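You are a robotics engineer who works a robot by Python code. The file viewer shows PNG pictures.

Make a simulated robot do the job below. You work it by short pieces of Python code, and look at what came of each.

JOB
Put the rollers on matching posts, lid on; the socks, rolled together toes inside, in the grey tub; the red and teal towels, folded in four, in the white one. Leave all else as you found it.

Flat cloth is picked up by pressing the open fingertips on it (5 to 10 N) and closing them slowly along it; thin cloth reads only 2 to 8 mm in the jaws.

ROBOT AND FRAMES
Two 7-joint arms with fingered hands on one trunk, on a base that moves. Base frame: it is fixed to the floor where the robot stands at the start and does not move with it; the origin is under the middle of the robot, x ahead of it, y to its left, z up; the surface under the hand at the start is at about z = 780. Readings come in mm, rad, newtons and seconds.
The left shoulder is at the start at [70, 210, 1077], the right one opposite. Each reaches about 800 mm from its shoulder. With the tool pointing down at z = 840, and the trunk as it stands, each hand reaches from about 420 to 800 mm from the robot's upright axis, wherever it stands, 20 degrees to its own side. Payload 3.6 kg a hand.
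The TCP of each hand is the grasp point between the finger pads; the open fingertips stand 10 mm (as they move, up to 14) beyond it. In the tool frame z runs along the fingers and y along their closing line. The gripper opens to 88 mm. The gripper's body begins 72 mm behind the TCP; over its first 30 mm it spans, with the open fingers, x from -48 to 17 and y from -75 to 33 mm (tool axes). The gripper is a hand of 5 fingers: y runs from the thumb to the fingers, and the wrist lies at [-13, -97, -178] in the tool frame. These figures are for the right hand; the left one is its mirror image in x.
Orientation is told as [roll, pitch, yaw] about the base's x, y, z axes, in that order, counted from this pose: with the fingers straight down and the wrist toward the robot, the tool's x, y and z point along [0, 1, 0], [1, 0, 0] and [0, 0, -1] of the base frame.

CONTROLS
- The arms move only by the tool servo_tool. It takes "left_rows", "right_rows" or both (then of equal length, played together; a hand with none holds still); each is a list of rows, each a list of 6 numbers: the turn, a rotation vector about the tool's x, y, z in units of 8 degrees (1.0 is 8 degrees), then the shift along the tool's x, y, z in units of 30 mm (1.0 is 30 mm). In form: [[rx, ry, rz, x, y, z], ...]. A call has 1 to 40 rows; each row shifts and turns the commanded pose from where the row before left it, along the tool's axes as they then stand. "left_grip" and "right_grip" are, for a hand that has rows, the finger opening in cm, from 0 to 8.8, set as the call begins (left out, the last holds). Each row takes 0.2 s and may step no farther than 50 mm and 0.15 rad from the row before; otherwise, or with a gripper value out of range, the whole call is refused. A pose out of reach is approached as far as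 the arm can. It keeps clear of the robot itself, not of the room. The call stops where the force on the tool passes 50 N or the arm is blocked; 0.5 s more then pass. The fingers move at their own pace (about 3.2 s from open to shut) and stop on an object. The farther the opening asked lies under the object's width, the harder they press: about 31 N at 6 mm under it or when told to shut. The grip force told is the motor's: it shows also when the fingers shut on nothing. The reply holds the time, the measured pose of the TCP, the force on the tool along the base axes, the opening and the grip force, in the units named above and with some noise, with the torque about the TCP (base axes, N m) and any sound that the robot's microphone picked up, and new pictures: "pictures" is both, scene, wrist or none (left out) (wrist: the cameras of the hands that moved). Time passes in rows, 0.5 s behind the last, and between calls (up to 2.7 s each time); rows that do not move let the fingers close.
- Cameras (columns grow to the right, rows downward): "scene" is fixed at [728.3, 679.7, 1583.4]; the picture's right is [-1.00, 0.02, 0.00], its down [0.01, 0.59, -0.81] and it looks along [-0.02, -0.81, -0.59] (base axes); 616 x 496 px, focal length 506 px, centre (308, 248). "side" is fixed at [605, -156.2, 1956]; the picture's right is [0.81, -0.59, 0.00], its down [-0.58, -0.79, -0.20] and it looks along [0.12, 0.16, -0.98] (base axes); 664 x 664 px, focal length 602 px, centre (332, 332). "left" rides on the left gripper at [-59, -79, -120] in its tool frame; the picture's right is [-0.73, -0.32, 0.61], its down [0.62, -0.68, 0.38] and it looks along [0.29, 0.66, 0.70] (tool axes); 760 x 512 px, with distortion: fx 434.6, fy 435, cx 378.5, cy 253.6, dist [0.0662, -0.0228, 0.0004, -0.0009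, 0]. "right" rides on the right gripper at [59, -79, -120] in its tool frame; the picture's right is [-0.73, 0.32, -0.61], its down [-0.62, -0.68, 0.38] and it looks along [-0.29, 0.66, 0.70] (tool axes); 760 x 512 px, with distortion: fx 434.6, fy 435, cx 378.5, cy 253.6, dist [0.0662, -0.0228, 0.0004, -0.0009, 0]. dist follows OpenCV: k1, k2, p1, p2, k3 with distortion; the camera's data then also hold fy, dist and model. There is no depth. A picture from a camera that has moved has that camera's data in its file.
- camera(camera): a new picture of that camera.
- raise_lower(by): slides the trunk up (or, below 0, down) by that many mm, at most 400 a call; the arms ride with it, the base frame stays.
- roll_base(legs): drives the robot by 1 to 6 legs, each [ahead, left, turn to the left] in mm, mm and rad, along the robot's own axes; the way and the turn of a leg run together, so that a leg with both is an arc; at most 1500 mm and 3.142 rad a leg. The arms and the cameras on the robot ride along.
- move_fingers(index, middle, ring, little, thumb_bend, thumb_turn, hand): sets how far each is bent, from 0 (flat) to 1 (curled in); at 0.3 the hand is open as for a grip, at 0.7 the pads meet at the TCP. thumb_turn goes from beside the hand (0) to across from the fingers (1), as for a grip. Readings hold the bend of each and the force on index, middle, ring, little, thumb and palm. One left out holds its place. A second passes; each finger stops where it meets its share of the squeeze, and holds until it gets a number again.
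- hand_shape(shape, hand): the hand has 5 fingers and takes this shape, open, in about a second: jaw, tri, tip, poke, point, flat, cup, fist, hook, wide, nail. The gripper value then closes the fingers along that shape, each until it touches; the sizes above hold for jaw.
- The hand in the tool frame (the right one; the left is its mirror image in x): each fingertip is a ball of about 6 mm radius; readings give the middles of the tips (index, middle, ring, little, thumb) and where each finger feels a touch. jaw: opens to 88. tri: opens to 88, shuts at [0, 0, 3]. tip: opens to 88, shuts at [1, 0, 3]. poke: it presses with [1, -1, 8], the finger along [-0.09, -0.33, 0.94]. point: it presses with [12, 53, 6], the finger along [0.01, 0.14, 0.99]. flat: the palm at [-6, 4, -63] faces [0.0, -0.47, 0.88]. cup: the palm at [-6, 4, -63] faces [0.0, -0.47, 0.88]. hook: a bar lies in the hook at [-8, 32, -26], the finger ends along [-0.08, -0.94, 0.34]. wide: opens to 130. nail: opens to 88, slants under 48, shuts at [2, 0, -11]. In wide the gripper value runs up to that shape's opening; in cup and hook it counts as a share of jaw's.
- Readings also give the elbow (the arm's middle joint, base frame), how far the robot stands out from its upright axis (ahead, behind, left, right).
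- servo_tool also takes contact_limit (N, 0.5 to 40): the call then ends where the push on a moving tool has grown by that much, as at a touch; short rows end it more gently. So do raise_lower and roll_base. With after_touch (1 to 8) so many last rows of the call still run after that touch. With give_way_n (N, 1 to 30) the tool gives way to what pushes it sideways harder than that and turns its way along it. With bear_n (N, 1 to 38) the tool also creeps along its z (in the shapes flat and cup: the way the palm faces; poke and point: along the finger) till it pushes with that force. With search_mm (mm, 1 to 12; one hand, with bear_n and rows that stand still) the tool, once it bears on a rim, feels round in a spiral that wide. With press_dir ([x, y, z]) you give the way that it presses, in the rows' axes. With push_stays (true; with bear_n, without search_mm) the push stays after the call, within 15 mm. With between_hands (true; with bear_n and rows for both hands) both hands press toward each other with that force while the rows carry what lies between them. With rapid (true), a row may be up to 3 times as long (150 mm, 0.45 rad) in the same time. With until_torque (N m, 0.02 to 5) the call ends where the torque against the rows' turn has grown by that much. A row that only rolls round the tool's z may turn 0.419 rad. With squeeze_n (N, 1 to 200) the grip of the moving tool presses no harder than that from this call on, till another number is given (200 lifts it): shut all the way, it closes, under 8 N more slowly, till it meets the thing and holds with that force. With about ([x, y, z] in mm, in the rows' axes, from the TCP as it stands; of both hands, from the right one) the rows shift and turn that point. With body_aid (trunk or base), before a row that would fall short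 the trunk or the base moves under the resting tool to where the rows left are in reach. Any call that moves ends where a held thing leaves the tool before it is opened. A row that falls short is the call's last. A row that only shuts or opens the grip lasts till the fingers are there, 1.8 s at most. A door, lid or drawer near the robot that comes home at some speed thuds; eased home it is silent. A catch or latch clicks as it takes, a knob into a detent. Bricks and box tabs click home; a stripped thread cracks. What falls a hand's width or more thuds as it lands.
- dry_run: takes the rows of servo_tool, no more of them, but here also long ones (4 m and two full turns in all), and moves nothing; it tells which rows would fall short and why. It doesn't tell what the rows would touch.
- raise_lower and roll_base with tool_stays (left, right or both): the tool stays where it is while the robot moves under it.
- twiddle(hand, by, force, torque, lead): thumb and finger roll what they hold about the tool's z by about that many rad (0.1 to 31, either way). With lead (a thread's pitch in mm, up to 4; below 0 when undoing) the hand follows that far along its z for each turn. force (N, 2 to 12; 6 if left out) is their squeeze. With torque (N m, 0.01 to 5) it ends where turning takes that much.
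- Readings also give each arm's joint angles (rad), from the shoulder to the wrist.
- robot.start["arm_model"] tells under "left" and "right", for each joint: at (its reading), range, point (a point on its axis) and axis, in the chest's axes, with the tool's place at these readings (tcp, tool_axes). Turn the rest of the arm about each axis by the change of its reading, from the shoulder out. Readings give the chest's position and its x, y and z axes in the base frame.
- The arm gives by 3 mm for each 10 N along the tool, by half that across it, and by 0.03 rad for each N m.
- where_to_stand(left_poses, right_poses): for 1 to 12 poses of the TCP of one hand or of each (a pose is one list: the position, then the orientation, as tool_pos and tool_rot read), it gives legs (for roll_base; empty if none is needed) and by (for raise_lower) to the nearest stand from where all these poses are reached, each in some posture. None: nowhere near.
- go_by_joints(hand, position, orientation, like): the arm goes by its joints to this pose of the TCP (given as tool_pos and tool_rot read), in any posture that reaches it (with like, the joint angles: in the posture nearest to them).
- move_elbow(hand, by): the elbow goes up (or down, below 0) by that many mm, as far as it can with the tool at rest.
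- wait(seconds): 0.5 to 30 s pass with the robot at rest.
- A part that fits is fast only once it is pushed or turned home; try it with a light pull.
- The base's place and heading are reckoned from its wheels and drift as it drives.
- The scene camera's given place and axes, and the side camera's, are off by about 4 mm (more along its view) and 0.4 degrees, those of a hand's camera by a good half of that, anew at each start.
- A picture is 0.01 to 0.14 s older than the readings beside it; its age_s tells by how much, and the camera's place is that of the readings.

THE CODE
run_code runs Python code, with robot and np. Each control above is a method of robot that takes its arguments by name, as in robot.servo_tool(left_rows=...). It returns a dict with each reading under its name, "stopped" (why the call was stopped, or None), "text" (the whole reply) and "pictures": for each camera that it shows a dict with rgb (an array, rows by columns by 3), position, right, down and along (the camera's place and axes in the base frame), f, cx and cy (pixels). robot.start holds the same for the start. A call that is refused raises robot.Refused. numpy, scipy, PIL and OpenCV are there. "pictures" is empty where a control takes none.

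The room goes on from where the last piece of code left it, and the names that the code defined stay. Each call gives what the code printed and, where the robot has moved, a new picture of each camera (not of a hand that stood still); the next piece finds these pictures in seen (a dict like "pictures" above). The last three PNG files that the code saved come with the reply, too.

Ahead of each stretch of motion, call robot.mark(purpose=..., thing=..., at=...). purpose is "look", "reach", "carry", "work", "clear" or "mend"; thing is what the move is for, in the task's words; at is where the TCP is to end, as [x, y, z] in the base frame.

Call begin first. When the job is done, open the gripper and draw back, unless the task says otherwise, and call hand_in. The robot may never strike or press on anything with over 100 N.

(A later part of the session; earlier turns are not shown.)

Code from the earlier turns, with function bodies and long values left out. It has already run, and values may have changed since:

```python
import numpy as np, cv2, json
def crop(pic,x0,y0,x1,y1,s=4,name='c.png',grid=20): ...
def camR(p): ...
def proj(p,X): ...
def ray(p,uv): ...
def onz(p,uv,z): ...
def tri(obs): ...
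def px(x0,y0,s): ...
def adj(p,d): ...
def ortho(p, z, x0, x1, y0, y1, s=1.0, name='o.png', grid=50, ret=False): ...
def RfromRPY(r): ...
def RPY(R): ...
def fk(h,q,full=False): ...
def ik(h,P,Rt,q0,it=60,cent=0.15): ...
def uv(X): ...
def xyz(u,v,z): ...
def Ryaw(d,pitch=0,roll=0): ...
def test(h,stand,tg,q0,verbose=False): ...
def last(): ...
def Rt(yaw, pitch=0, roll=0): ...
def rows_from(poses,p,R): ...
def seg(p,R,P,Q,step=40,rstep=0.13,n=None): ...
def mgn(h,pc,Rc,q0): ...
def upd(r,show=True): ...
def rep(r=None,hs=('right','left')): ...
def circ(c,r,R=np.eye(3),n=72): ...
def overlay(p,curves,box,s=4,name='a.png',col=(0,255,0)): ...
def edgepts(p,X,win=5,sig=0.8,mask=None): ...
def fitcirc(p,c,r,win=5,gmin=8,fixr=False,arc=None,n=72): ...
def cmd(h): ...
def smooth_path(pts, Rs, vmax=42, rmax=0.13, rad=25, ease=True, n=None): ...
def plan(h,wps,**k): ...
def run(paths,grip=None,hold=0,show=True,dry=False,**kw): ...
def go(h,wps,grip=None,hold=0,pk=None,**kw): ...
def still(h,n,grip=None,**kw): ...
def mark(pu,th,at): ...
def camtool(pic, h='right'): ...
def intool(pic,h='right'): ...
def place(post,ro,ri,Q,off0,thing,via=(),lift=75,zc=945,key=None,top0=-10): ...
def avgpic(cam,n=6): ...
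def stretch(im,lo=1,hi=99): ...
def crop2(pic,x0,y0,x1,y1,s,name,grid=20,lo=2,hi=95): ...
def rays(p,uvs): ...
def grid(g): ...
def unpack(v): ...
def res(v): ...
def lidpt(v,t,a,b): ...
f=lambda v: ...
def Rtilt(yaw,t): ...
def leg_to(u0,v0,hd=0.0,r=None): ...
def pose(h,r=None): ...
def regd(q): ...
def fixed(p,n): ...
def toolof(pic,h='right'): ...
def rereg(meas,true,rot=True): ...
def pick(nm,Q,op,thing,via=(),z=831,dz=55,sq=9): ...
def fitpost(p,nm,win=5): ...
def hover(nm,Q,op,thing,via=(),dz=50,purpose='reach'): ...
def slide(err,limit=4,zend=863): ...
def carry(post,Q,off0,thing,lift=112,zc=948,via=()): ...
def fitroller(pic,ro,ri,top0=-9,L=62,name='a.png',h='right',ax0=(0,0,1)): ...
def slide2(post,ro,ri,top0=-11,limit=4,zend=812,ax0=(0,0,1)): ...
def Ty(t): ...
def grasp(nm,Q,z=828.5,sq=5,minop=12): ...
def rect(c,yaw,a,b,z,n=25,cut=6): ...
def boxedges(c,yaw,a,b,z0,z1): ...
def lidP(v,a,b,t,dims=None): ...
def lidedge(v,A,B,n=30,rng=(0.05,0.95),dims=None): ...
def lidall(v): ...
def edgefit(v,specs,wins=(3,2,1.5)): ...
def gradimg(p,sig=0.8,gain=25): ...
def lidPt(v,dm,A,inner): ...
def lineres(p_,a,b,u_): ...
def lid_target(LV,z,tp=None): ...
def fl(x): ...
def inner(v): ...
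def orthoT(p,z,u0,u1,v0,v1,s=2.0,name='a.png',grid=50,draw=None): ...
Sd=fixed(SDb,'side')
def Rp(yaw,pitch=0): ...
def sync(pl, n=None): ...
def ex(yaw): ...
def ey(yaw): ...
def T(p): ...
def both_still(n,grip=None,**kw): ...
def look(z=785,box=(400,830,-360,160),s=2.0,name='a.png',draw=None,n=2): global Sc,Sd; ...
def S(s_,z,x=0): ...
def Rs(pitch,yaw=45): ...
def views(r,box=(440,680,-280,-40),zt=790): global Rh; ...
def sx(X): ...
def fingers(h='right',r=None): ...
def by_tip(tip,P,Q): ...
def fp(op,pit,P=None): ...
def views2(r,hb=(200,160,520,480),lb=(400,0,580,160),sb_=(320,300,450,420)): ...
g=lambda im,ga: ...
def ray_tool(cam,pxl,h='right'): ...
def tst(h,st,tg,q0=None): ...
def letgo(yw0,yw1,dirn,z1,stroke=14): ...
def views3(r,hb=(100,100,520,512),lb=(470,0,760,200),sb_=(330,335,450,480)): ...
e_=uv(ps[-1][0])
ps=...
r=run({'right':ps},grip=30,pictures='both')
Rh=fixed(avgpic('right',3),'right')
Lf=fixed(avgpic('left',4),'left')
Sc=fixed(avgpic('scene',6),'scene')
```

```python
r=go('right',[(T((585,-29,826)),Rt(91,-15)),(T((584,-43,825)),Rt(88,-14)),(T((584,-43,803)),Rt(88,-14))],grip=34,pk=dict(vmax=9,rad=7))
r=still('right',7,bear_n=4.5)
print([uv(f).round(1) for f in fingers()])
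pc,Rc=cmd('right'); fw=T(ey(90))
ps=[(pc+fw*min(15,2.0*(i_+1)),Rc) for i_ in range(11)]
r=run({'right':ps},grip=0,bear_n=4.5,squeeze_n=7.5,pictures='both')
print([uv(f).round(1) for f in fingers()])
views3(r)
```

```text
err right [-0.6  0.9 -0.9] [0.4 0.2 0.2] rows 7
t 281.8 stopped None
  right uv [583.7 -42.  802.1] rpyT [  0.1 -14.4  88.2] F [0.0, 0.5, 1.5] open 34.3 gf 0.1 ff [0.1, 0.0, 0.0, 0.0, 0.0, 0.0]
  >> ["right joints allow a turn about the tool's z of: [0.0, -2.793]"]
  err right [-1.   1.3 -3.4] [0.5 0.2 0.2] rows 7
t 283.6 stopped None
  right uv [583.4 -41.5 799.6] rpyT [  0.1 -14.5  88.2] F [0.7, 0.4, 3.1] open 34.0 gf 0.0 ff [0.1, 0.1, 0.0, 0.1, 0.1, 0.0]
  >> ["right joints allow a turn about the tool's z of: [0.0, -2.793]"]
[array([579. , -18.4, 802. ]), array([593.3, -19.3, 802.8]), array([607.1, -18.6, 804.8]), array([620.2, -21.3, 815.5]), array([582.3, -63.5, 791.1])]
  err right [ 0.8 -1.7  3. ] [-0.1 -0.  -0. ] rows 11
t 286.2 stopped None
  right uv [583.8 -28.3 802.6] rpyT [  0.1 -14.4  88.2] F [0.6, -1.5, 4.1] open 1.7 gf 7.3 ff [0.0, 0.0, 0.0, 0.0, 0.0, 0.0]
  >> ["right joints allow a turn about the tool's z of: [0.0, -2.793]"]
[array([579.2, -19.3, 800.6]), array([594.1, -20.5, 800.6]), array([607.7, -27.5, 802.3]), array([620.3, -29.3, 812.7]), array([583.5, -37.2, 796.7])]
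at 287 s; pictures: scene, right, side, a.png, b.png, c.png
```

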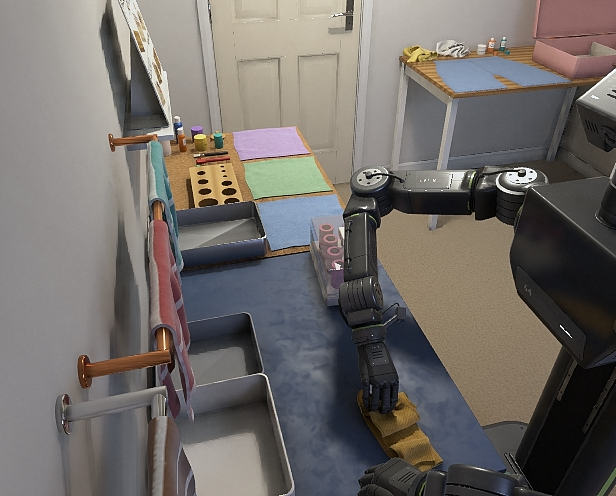

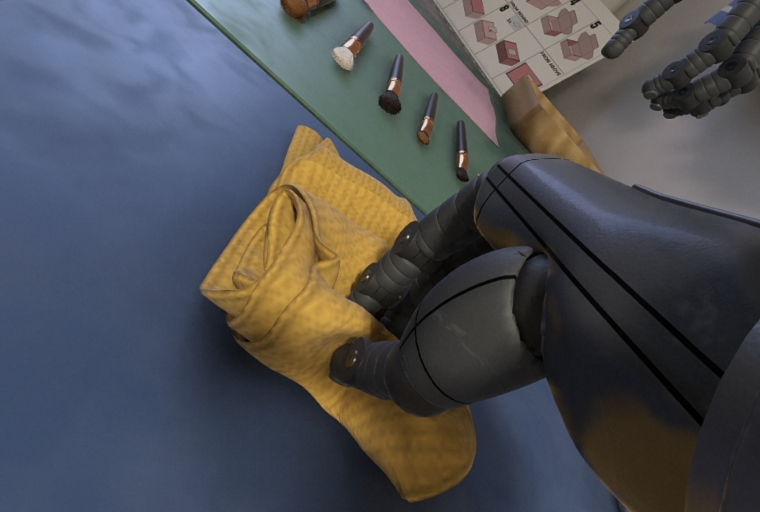

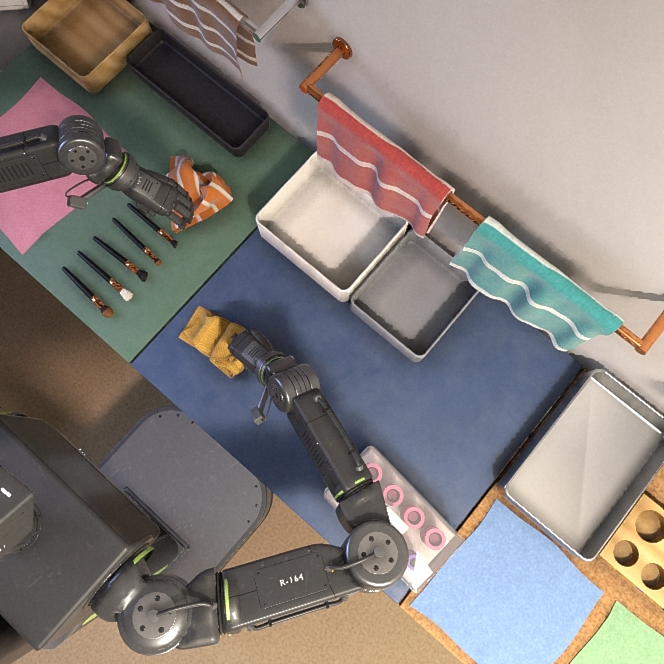

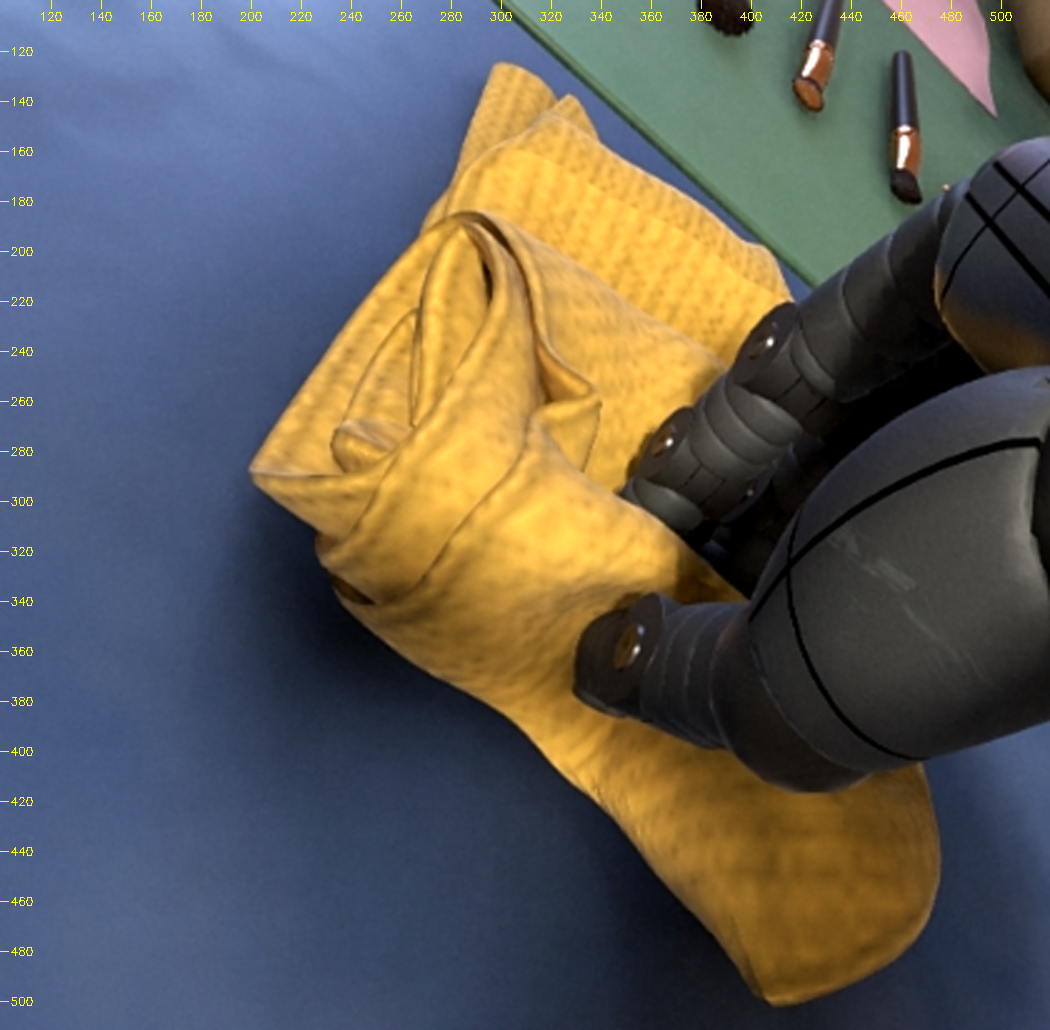

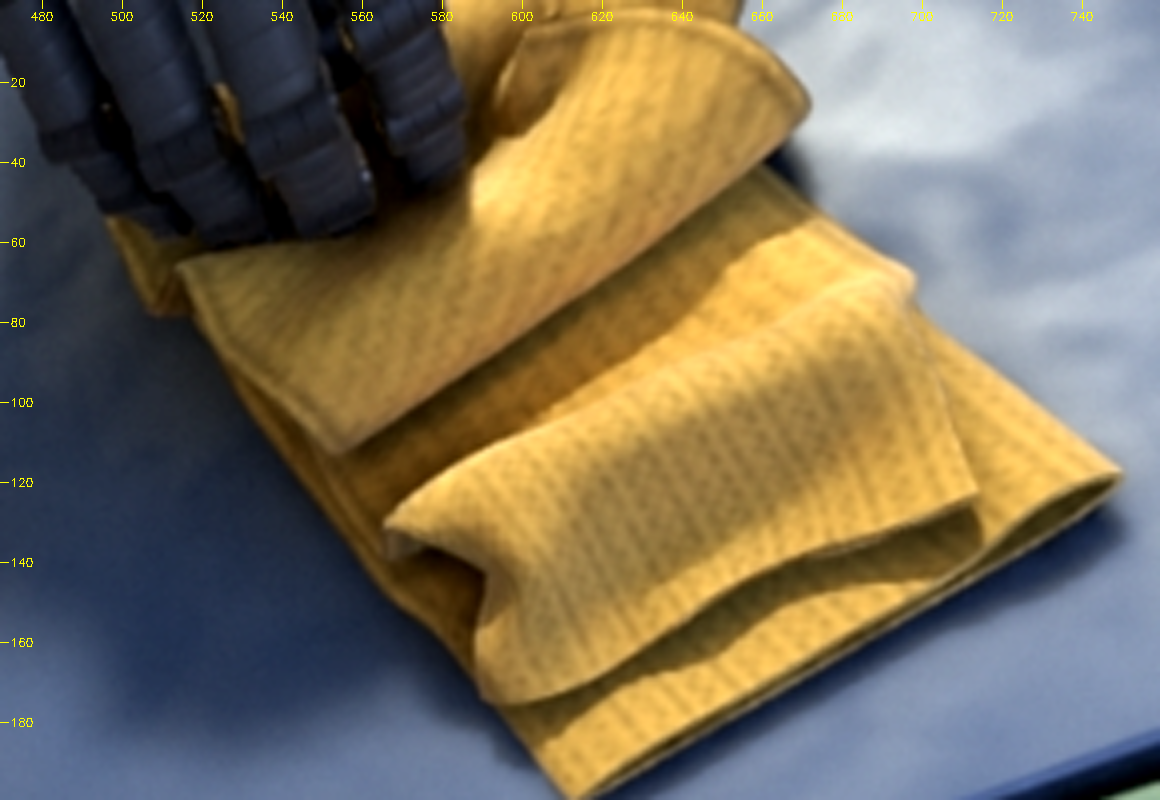

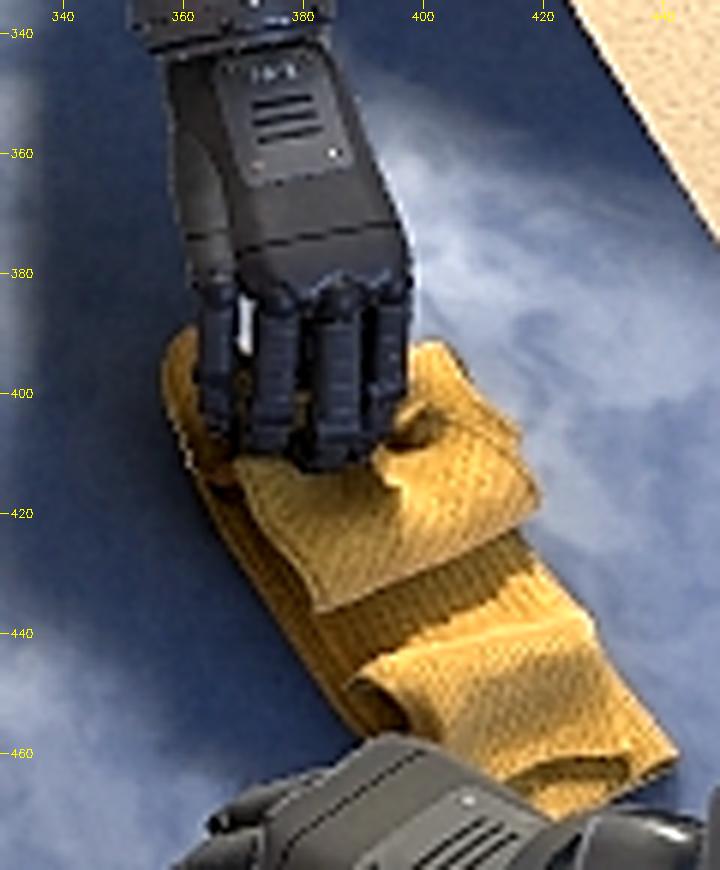

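```python
ps=plan('right',[(T((583,-18,828)),Rt(90,-8)),(T((578,20,850)),Rt(98,10)),(T((571,62,840)),Rt(104,30)),(T((567,84,817)),Rt(107,39))],vmax=11,rmax=0.11)
d_=run({'right':ps},dry=True); print(d_[:250])
if d_.startswith('every'):
    mark('work','roll the socks (last turn, onto the cuffs)',T((567,84,817)))
    r=run({'right':ps},pictures='both')
    print([uv(f).round(1) for f in fingers()]); views3(r,lb=(440,0,760,260),sb_=(340,370,470,496))
```

```text
every row is in reach
right fingertips at the last pose, as now bent (base frame): [[531.0, 214.0, 807.0], [544.0, 221.0, 808.0], [557.0, 226.0, 814.0], [564.0, 239.0, 821.0], [542.0, 205.0, 819.0]]
  err right [-0.4  1.4 -2.1] [-0.3 -0.1 -0.1] rows 15
t 290.0 stopped None
  right uv [566.9  85.5 814.9] rpyT [  0.1  39.3 106.9] F [-2.3, 0.2, 1.5] open 1.3 gf 7.5 ff [0.0, 0.0, 0.0, 0.1, 0.0, 0.0]
  >> ["right joints allow a turn about the tool's z of: [1.222, -0.524]"]
[array([561.2,  87.5, 806.5]), array([575.8,  90.6, 808.3]), array([589.6,  93.2, 813.4]), array([599.3, 102.7, 821.2]), array([569.2,  77.2, 817.8])]
at 291 s; pictures: scene, right, side, a.png, b.png, c.png
```

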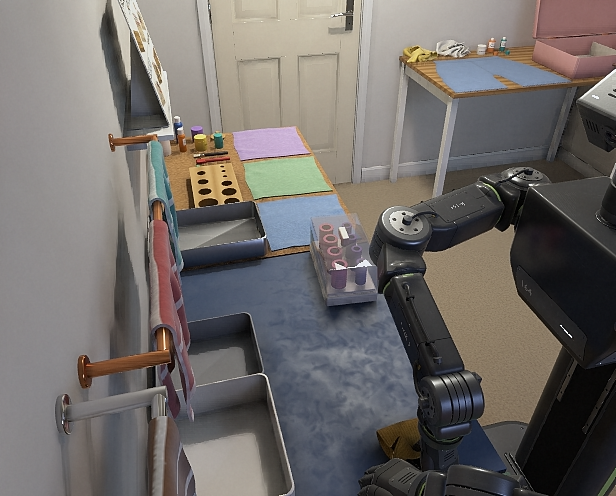

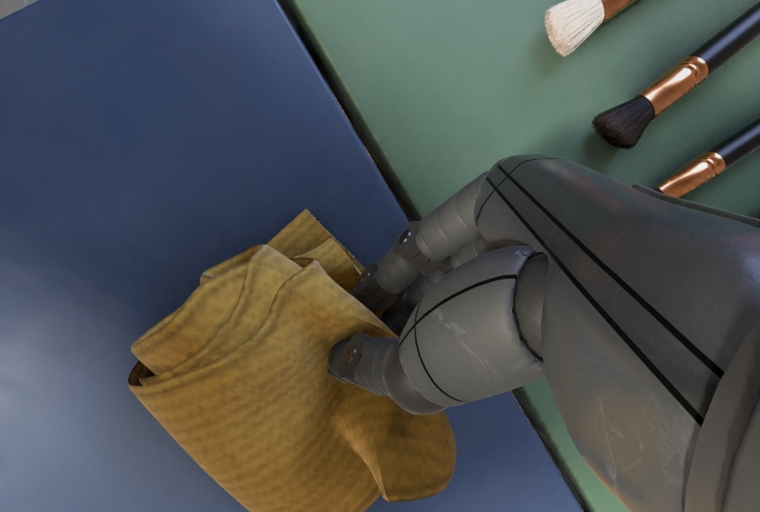

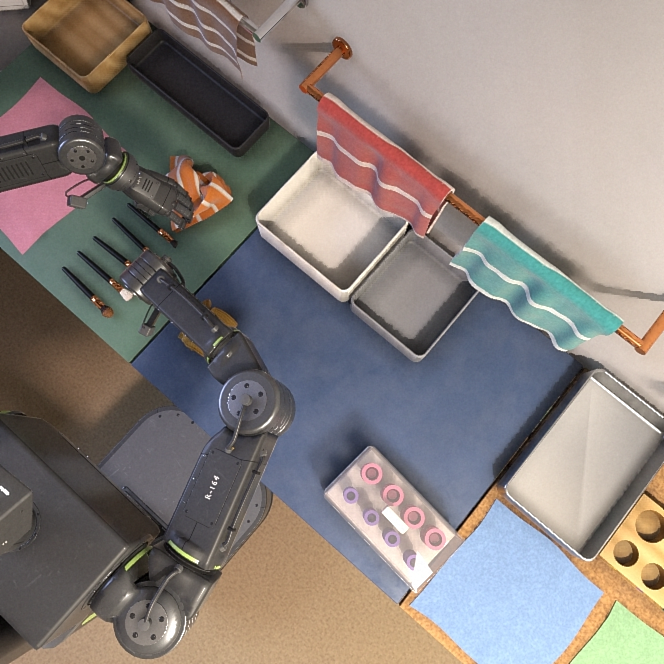

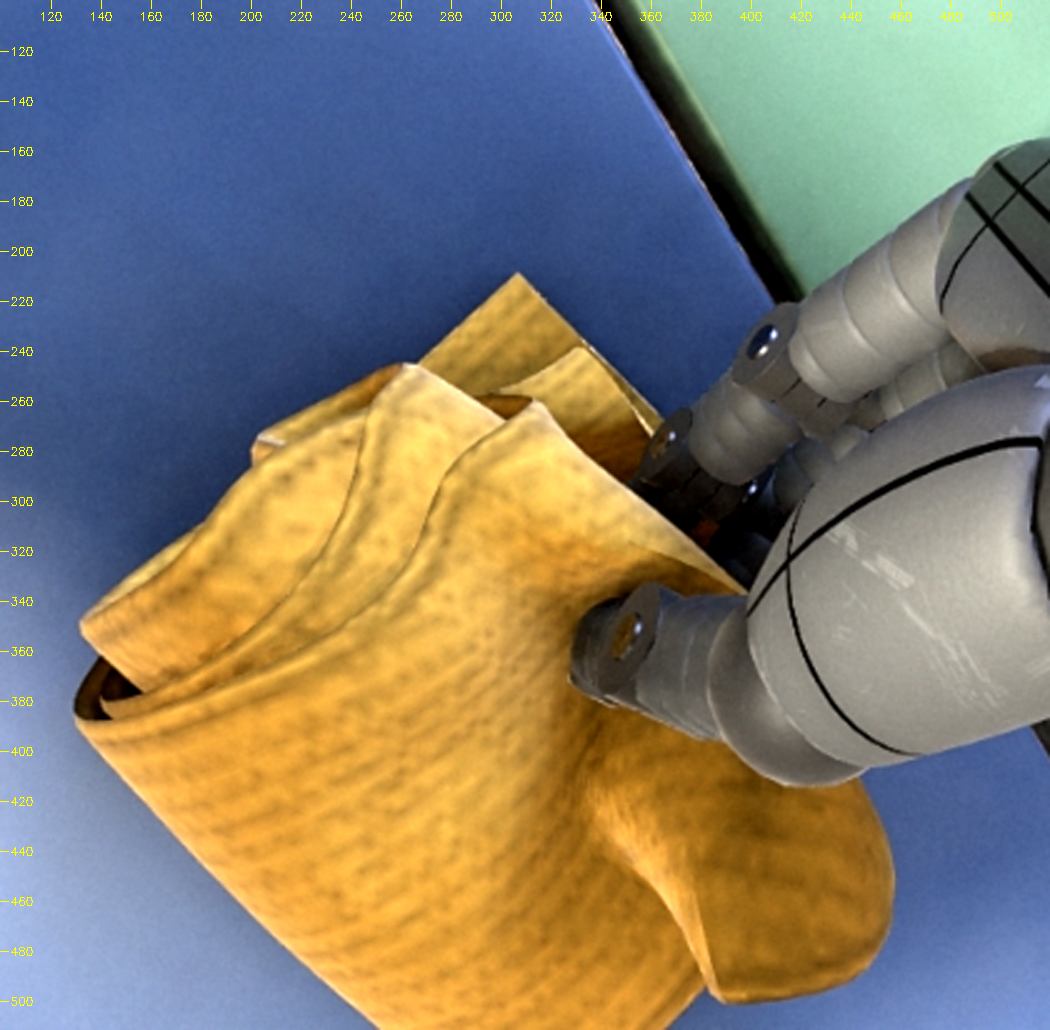

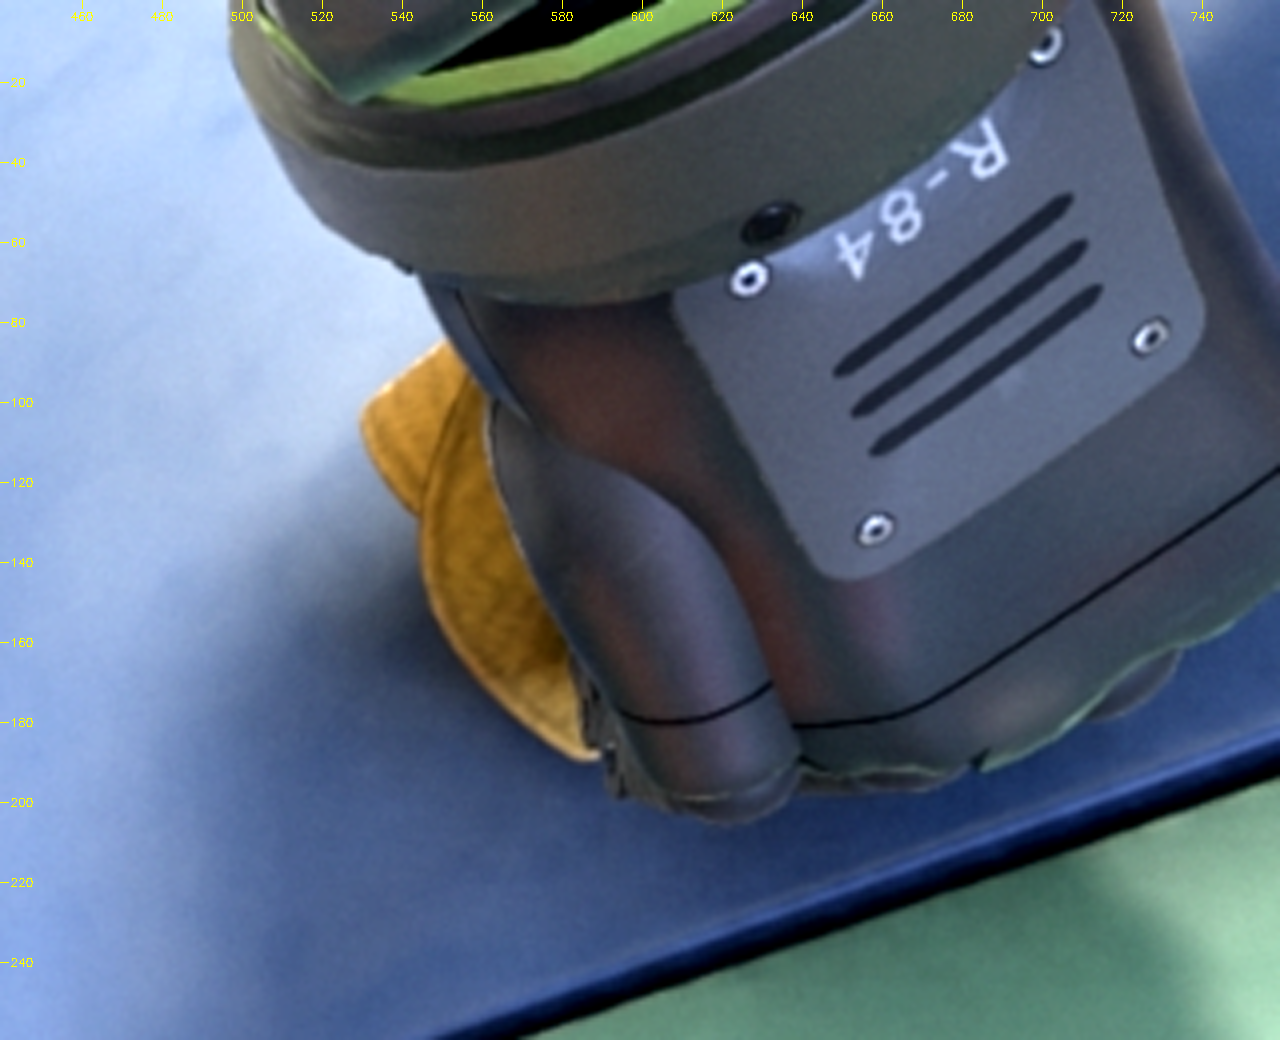

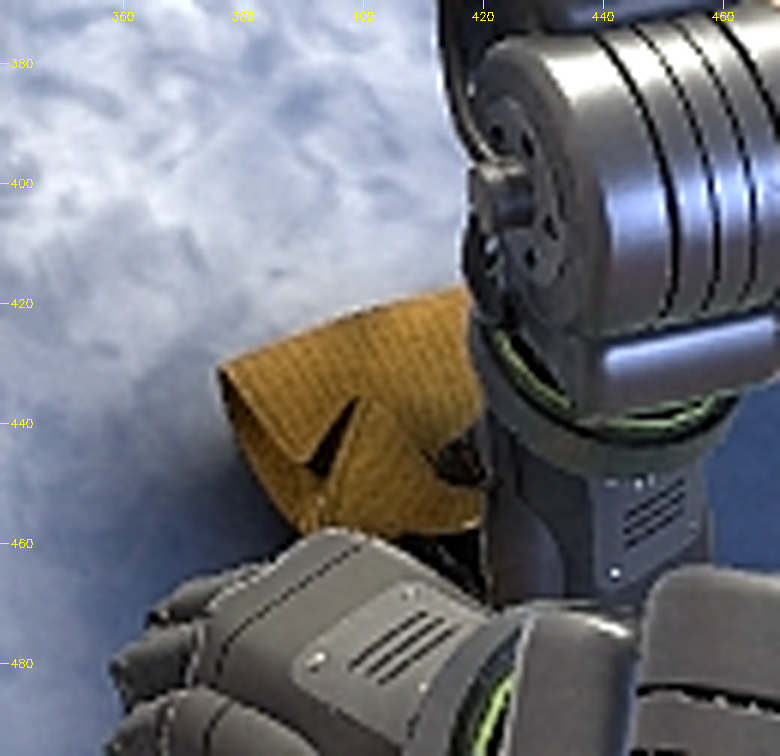

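```python
Rh=fixed(avgpic('right',3),'right'); Lf=fixed(avgpic('left',4),'left'); Sc=fixed(avgpic('scene',6),'scene')
_=look(842,(740,1020,-330,140),2.5,'c.png',n=5)
_=orthoT(Rh,800,470,680,-30,160,4,'a.png',grid=20)
for nm,l_ in [('back-right',[(Sc,(376,431)),(Lf,(529,104))])]:
    X_=tri(l_); X_=X_[0] if isinstance(X_,tuple) else X_
    print(nm,uv(X_).round(1))
for p_ in [(376,431),(398,422),(417,417)]: print(p_,[uv(onz(Sc,p_,z_))[:2].round().tolist() for z_ in (795,805,815)])
for p_ in [(130,386),(185,450),(252,512),(307,209)]: print(p_,[uv(onz(Rh,p_,z_))[:2].round().tolist() for z_ in (781,795,805)])
```

```text
back-right [621.4  21.9 805.2]
(376, 431) [[618.0, 15.0], [621.0, 21.0], [624.0, 27.0]]
(398, 422) [[573.0, 8.0], [576.0, 14.0], [580.0, 20.0]]
(417, 417) [[535.0, 7.0], [539.0, 13.0], [544.0, 19.0]]
(130, 386) [[543.0, 4.0], [540.0, 10.0], [538.0, 15.0]]
(185, 450) [[576.0, 4.0], [571.0, 10.0], [567.0, 15.0]]
(252, 512) [[616.0, 8.0], [607.0, 14.0], [601.0, 18.0]]
(307, 209) [[523.0, 95.0], [522.0, 94.0], [521.0, 93.0]]
at 291 s; pictures: c.png, a.png
```

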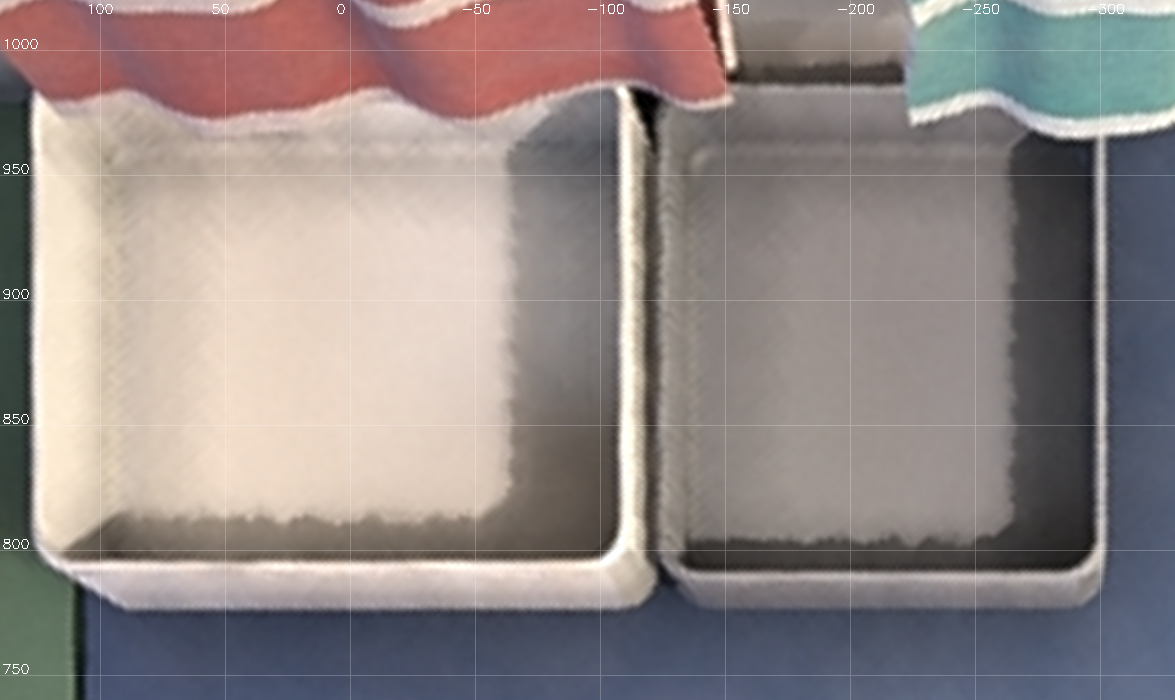

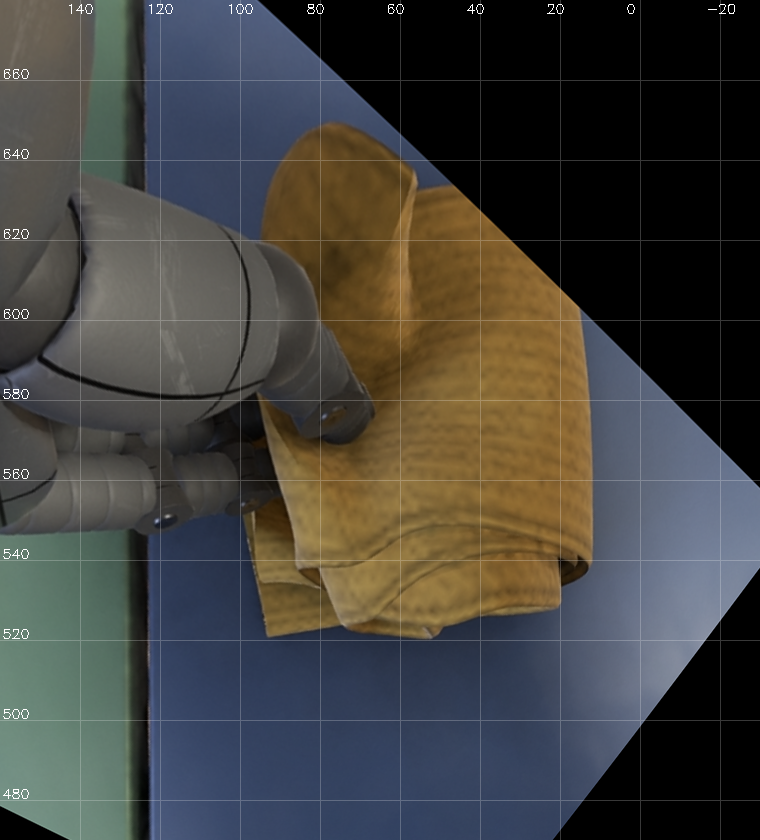

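```python
K=[0,3,6,10,14,17,19,21]
Fu=np.interp(np.arange(1,22),K,[567,565,564,563,563,563,563,563]); Fv=np.interp(np.arange(1,22),K,[89,98,104,104,104,103,102,101]); Fz=np.interp(np.arange(1,22),K,[809,809,809,809,809,808,804,798])
Pt=np.interp(np.arange(1,22),K,[39,39,36,28,20,13,5,-2]); Yw=np.interp(np.arange(1,22),K,[107,106,104,101,99,97,97,97])
ps=[by_tip([0,min(88,5.4*(k_+1))/2+6.3,2.5],T((Fu[k_],Fv[k_],Fz[k_])),Rt(Yw[k_],Pt[k_])) for k_ in range(21)]
print([uv(p_[0]).round().tolist() for p_ in ps[::3]+ps[-1:]])
d_=run({'right':ps},dry=True); print(d_[:100])
if d_.startswith('every'):
    mark('reach','the whole sock roll',ps[-1][0])
    r=run({'right':ps},grip=88,pictures='both')
    print([uv(f).round(1) for f in fingers()]); views3(r,hb=(120,100,560,512),lb=(440,0,760,260),sb_=(340,370,470,496))
```

```text
[[568.0, 87.0, 817.0], [568.0, 88.0, 821.0], [568.0, 85.0, 825.0], [568.0, 76.0, 827.0], [569.0, 67.0, 827.0], [569.0, 57.0, 824.0], [569.0, 52.0, 811.0], [569.0, 51.0, 799.0]]
every row is in reach
right fingertips at the last pose, as now bent (base frame): [[539.0, 187.0, 7
  err right [ 0.2  1.  -1.7] [-0.5 -0.5 -0.3] rows 21
t 296.0 stopped None
  right uv [569.6  51.9 797. ] rpyT [-0.3 -1.4 96.7] F [-0.5, 0.1, 0.3] open 83.2 gf 0.0 ff [0.0, 0.0, 0.1, 0.0, 0.1, 0.0]
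  >> ["right joints allow a turn about the tool's z of: [2.618, -1.571]"]
[array([559.2, 100.9, 796.7]), array([572.7, 102.9, 794.5]), array([586.9, 103.9, 798.2]), array([599.8, 103.4, 814.8]), array([575.4,   2.9, 794.2])]
at 297 s; pictures: scene, right, side, a.png, b.png, c.png
```

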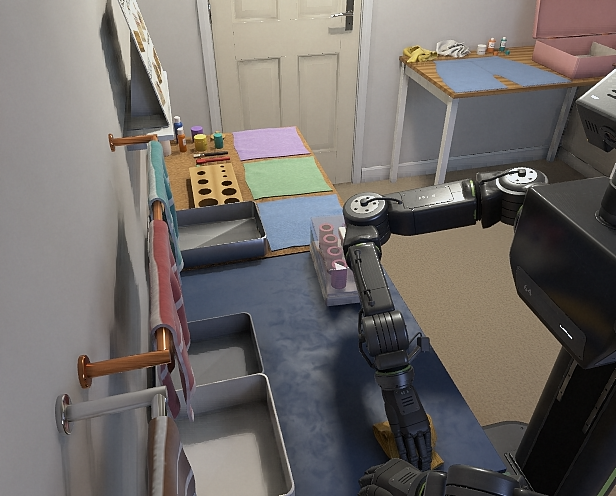

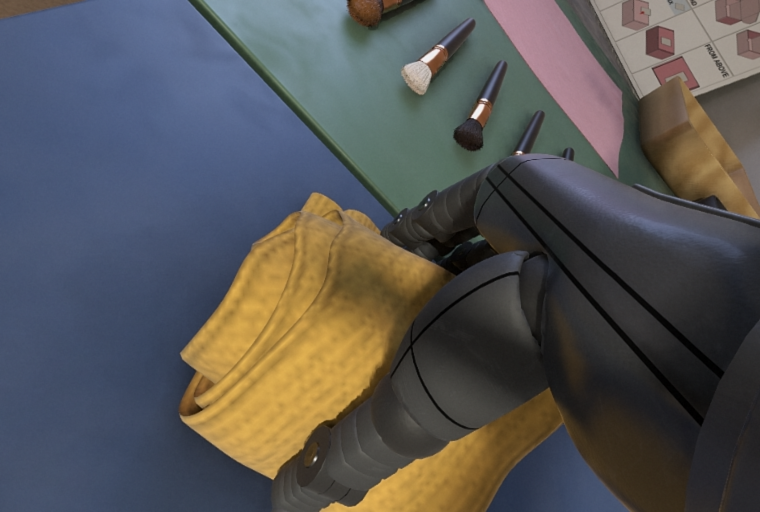

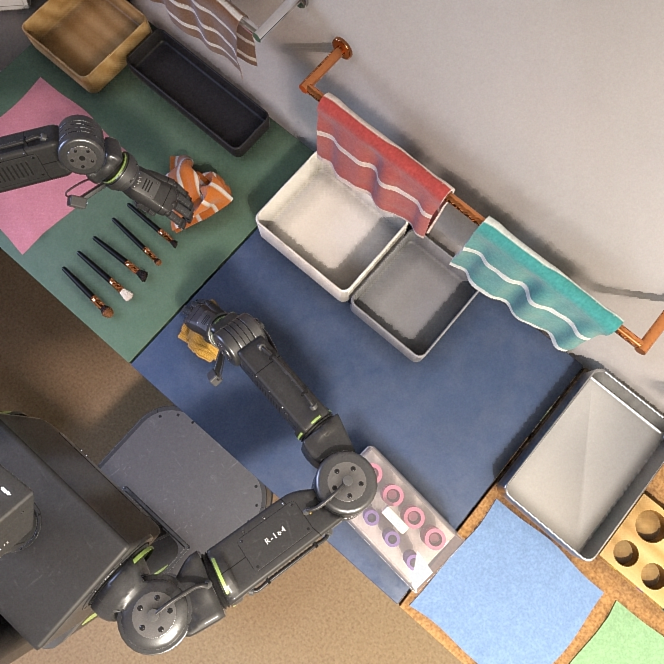

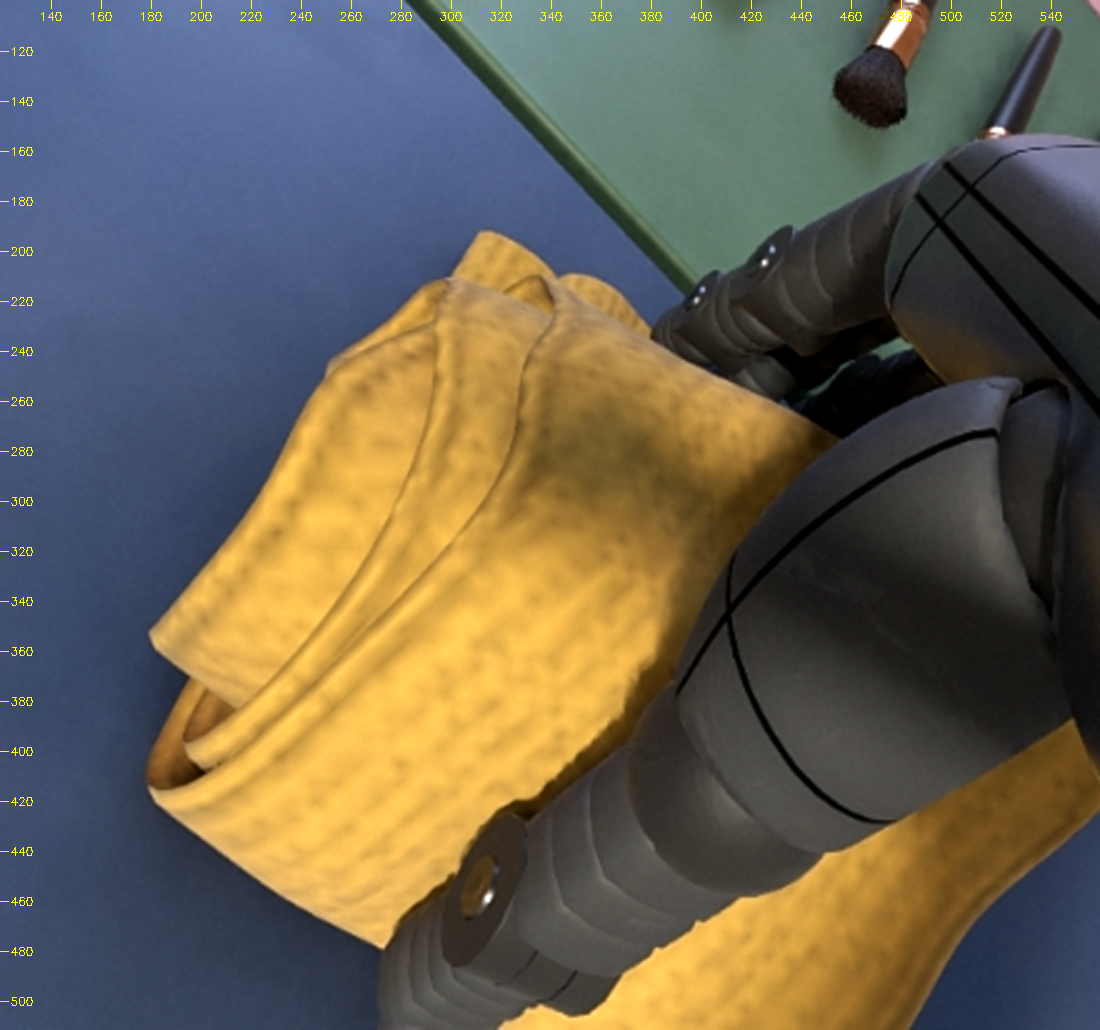

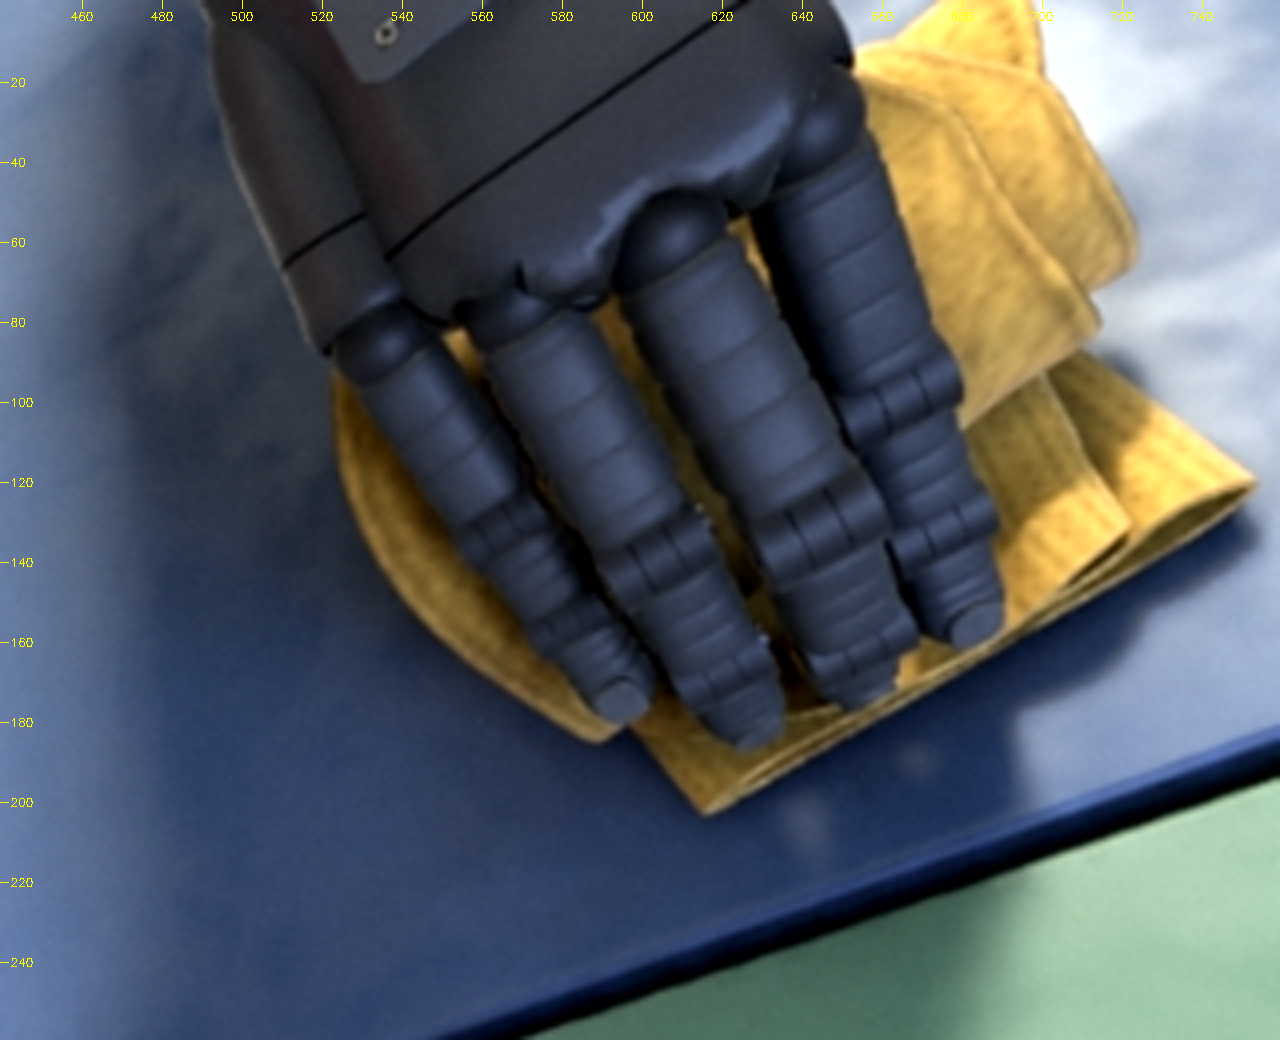

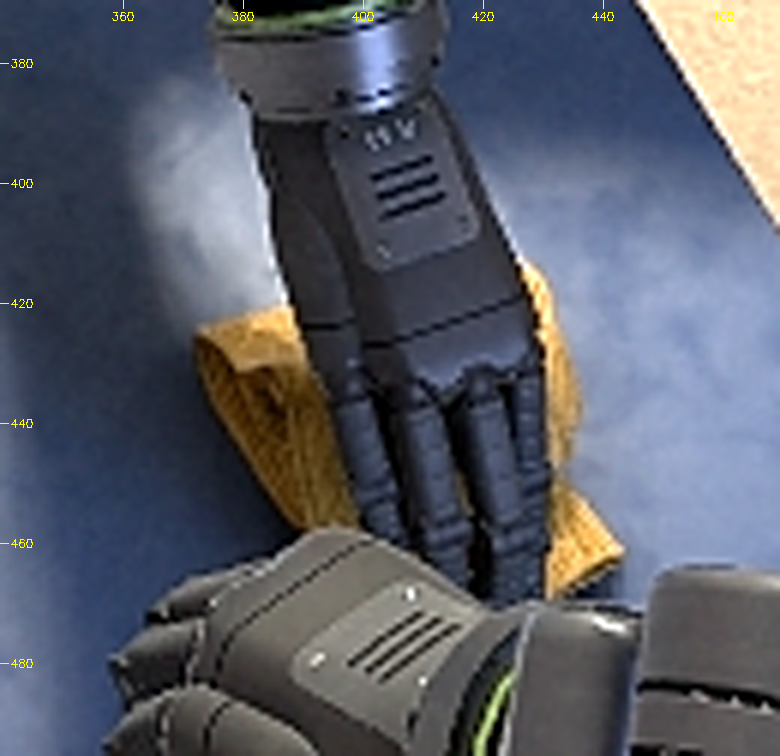

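```python
r=go('right',[(T((569.6,51,792)),Rt(97,-2))],pk=dict(vmax=4))
r=still('right',4,bear_n=3.5)
print([uv(f).round(1) for f in fingers()])
r=still('right',13,grip=28,bear_n=3,squeeze_n=6,pictures='both')
print([uv(f).round(1) for f in fingers()]); views3(r,hb=(120,100,560,512),lb=(440,0,760,260),sb_=(340,370,470,496))
```

```text
err right [-0.3  1.  -0.6] [-0.5 -0.5 -0.1] rows 3
t 297.5 stopped None
  right uv [569.6  52.  791.4] rpyT [-0.3 -1.4 96.9] F [-0.5, -0.3, 1.9] open 83.2 gf 0.1 ff [0.0, 0.0, 0.0, 0.1, 0.0, 0.0]
  >> ["right joints allow a turn about the tool's z of: [2.618, -1.571]"]
  err right [-0.7  0.9 -1.6] [-0.3 -0.4 -0.3] rows 4
t 298.7 stopped None
  right uv [569.2  52.  790.4] rpyT [-0.3 -1.6 96.7] F [0.0, -0.4, 3.0] open 81.8 gf 0.0 ff [0.0, 0.0, 0.1, 0.0, 0.0, 0.0]
  >> ["right joints allow a turn about the tool's z of: [2.618, -1.571]"]
[array([558.8, 101. , 790.3]), array([573.1, 102.2, 788.7]), array([586.5, 104. , 791.8]), array([599.4, 103.4, 808.4]), array([575.5,   2.3, 788.2])]
  err right [0.1 0.5 1.1] [0.1 0.  0. ] rows 13
t 302.9 stopped None
  right uv [569.4  52.5 791.5] rpyT [-0.3 -1.7 96.7] F [0.0, 0.4, 2.4] open 22.4 gf 1.2 ff [0.0, 0.0, 0.0, 0.1, 0.1, 0.0]
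  >> ["right joints allow a turn about the tool's z of: [2.618, -1.571]"]
[array([563.2,  66.2, 788.7]), array([576.7,  70.8, 789.5]), array([590.9,  66. , 792. ]), array([603.3,  68.4, 801.9]), array([572.1,  34.3, 788.8])]
at 303 s; pictures: scene, right, side, a.png, b.png, c.png
```

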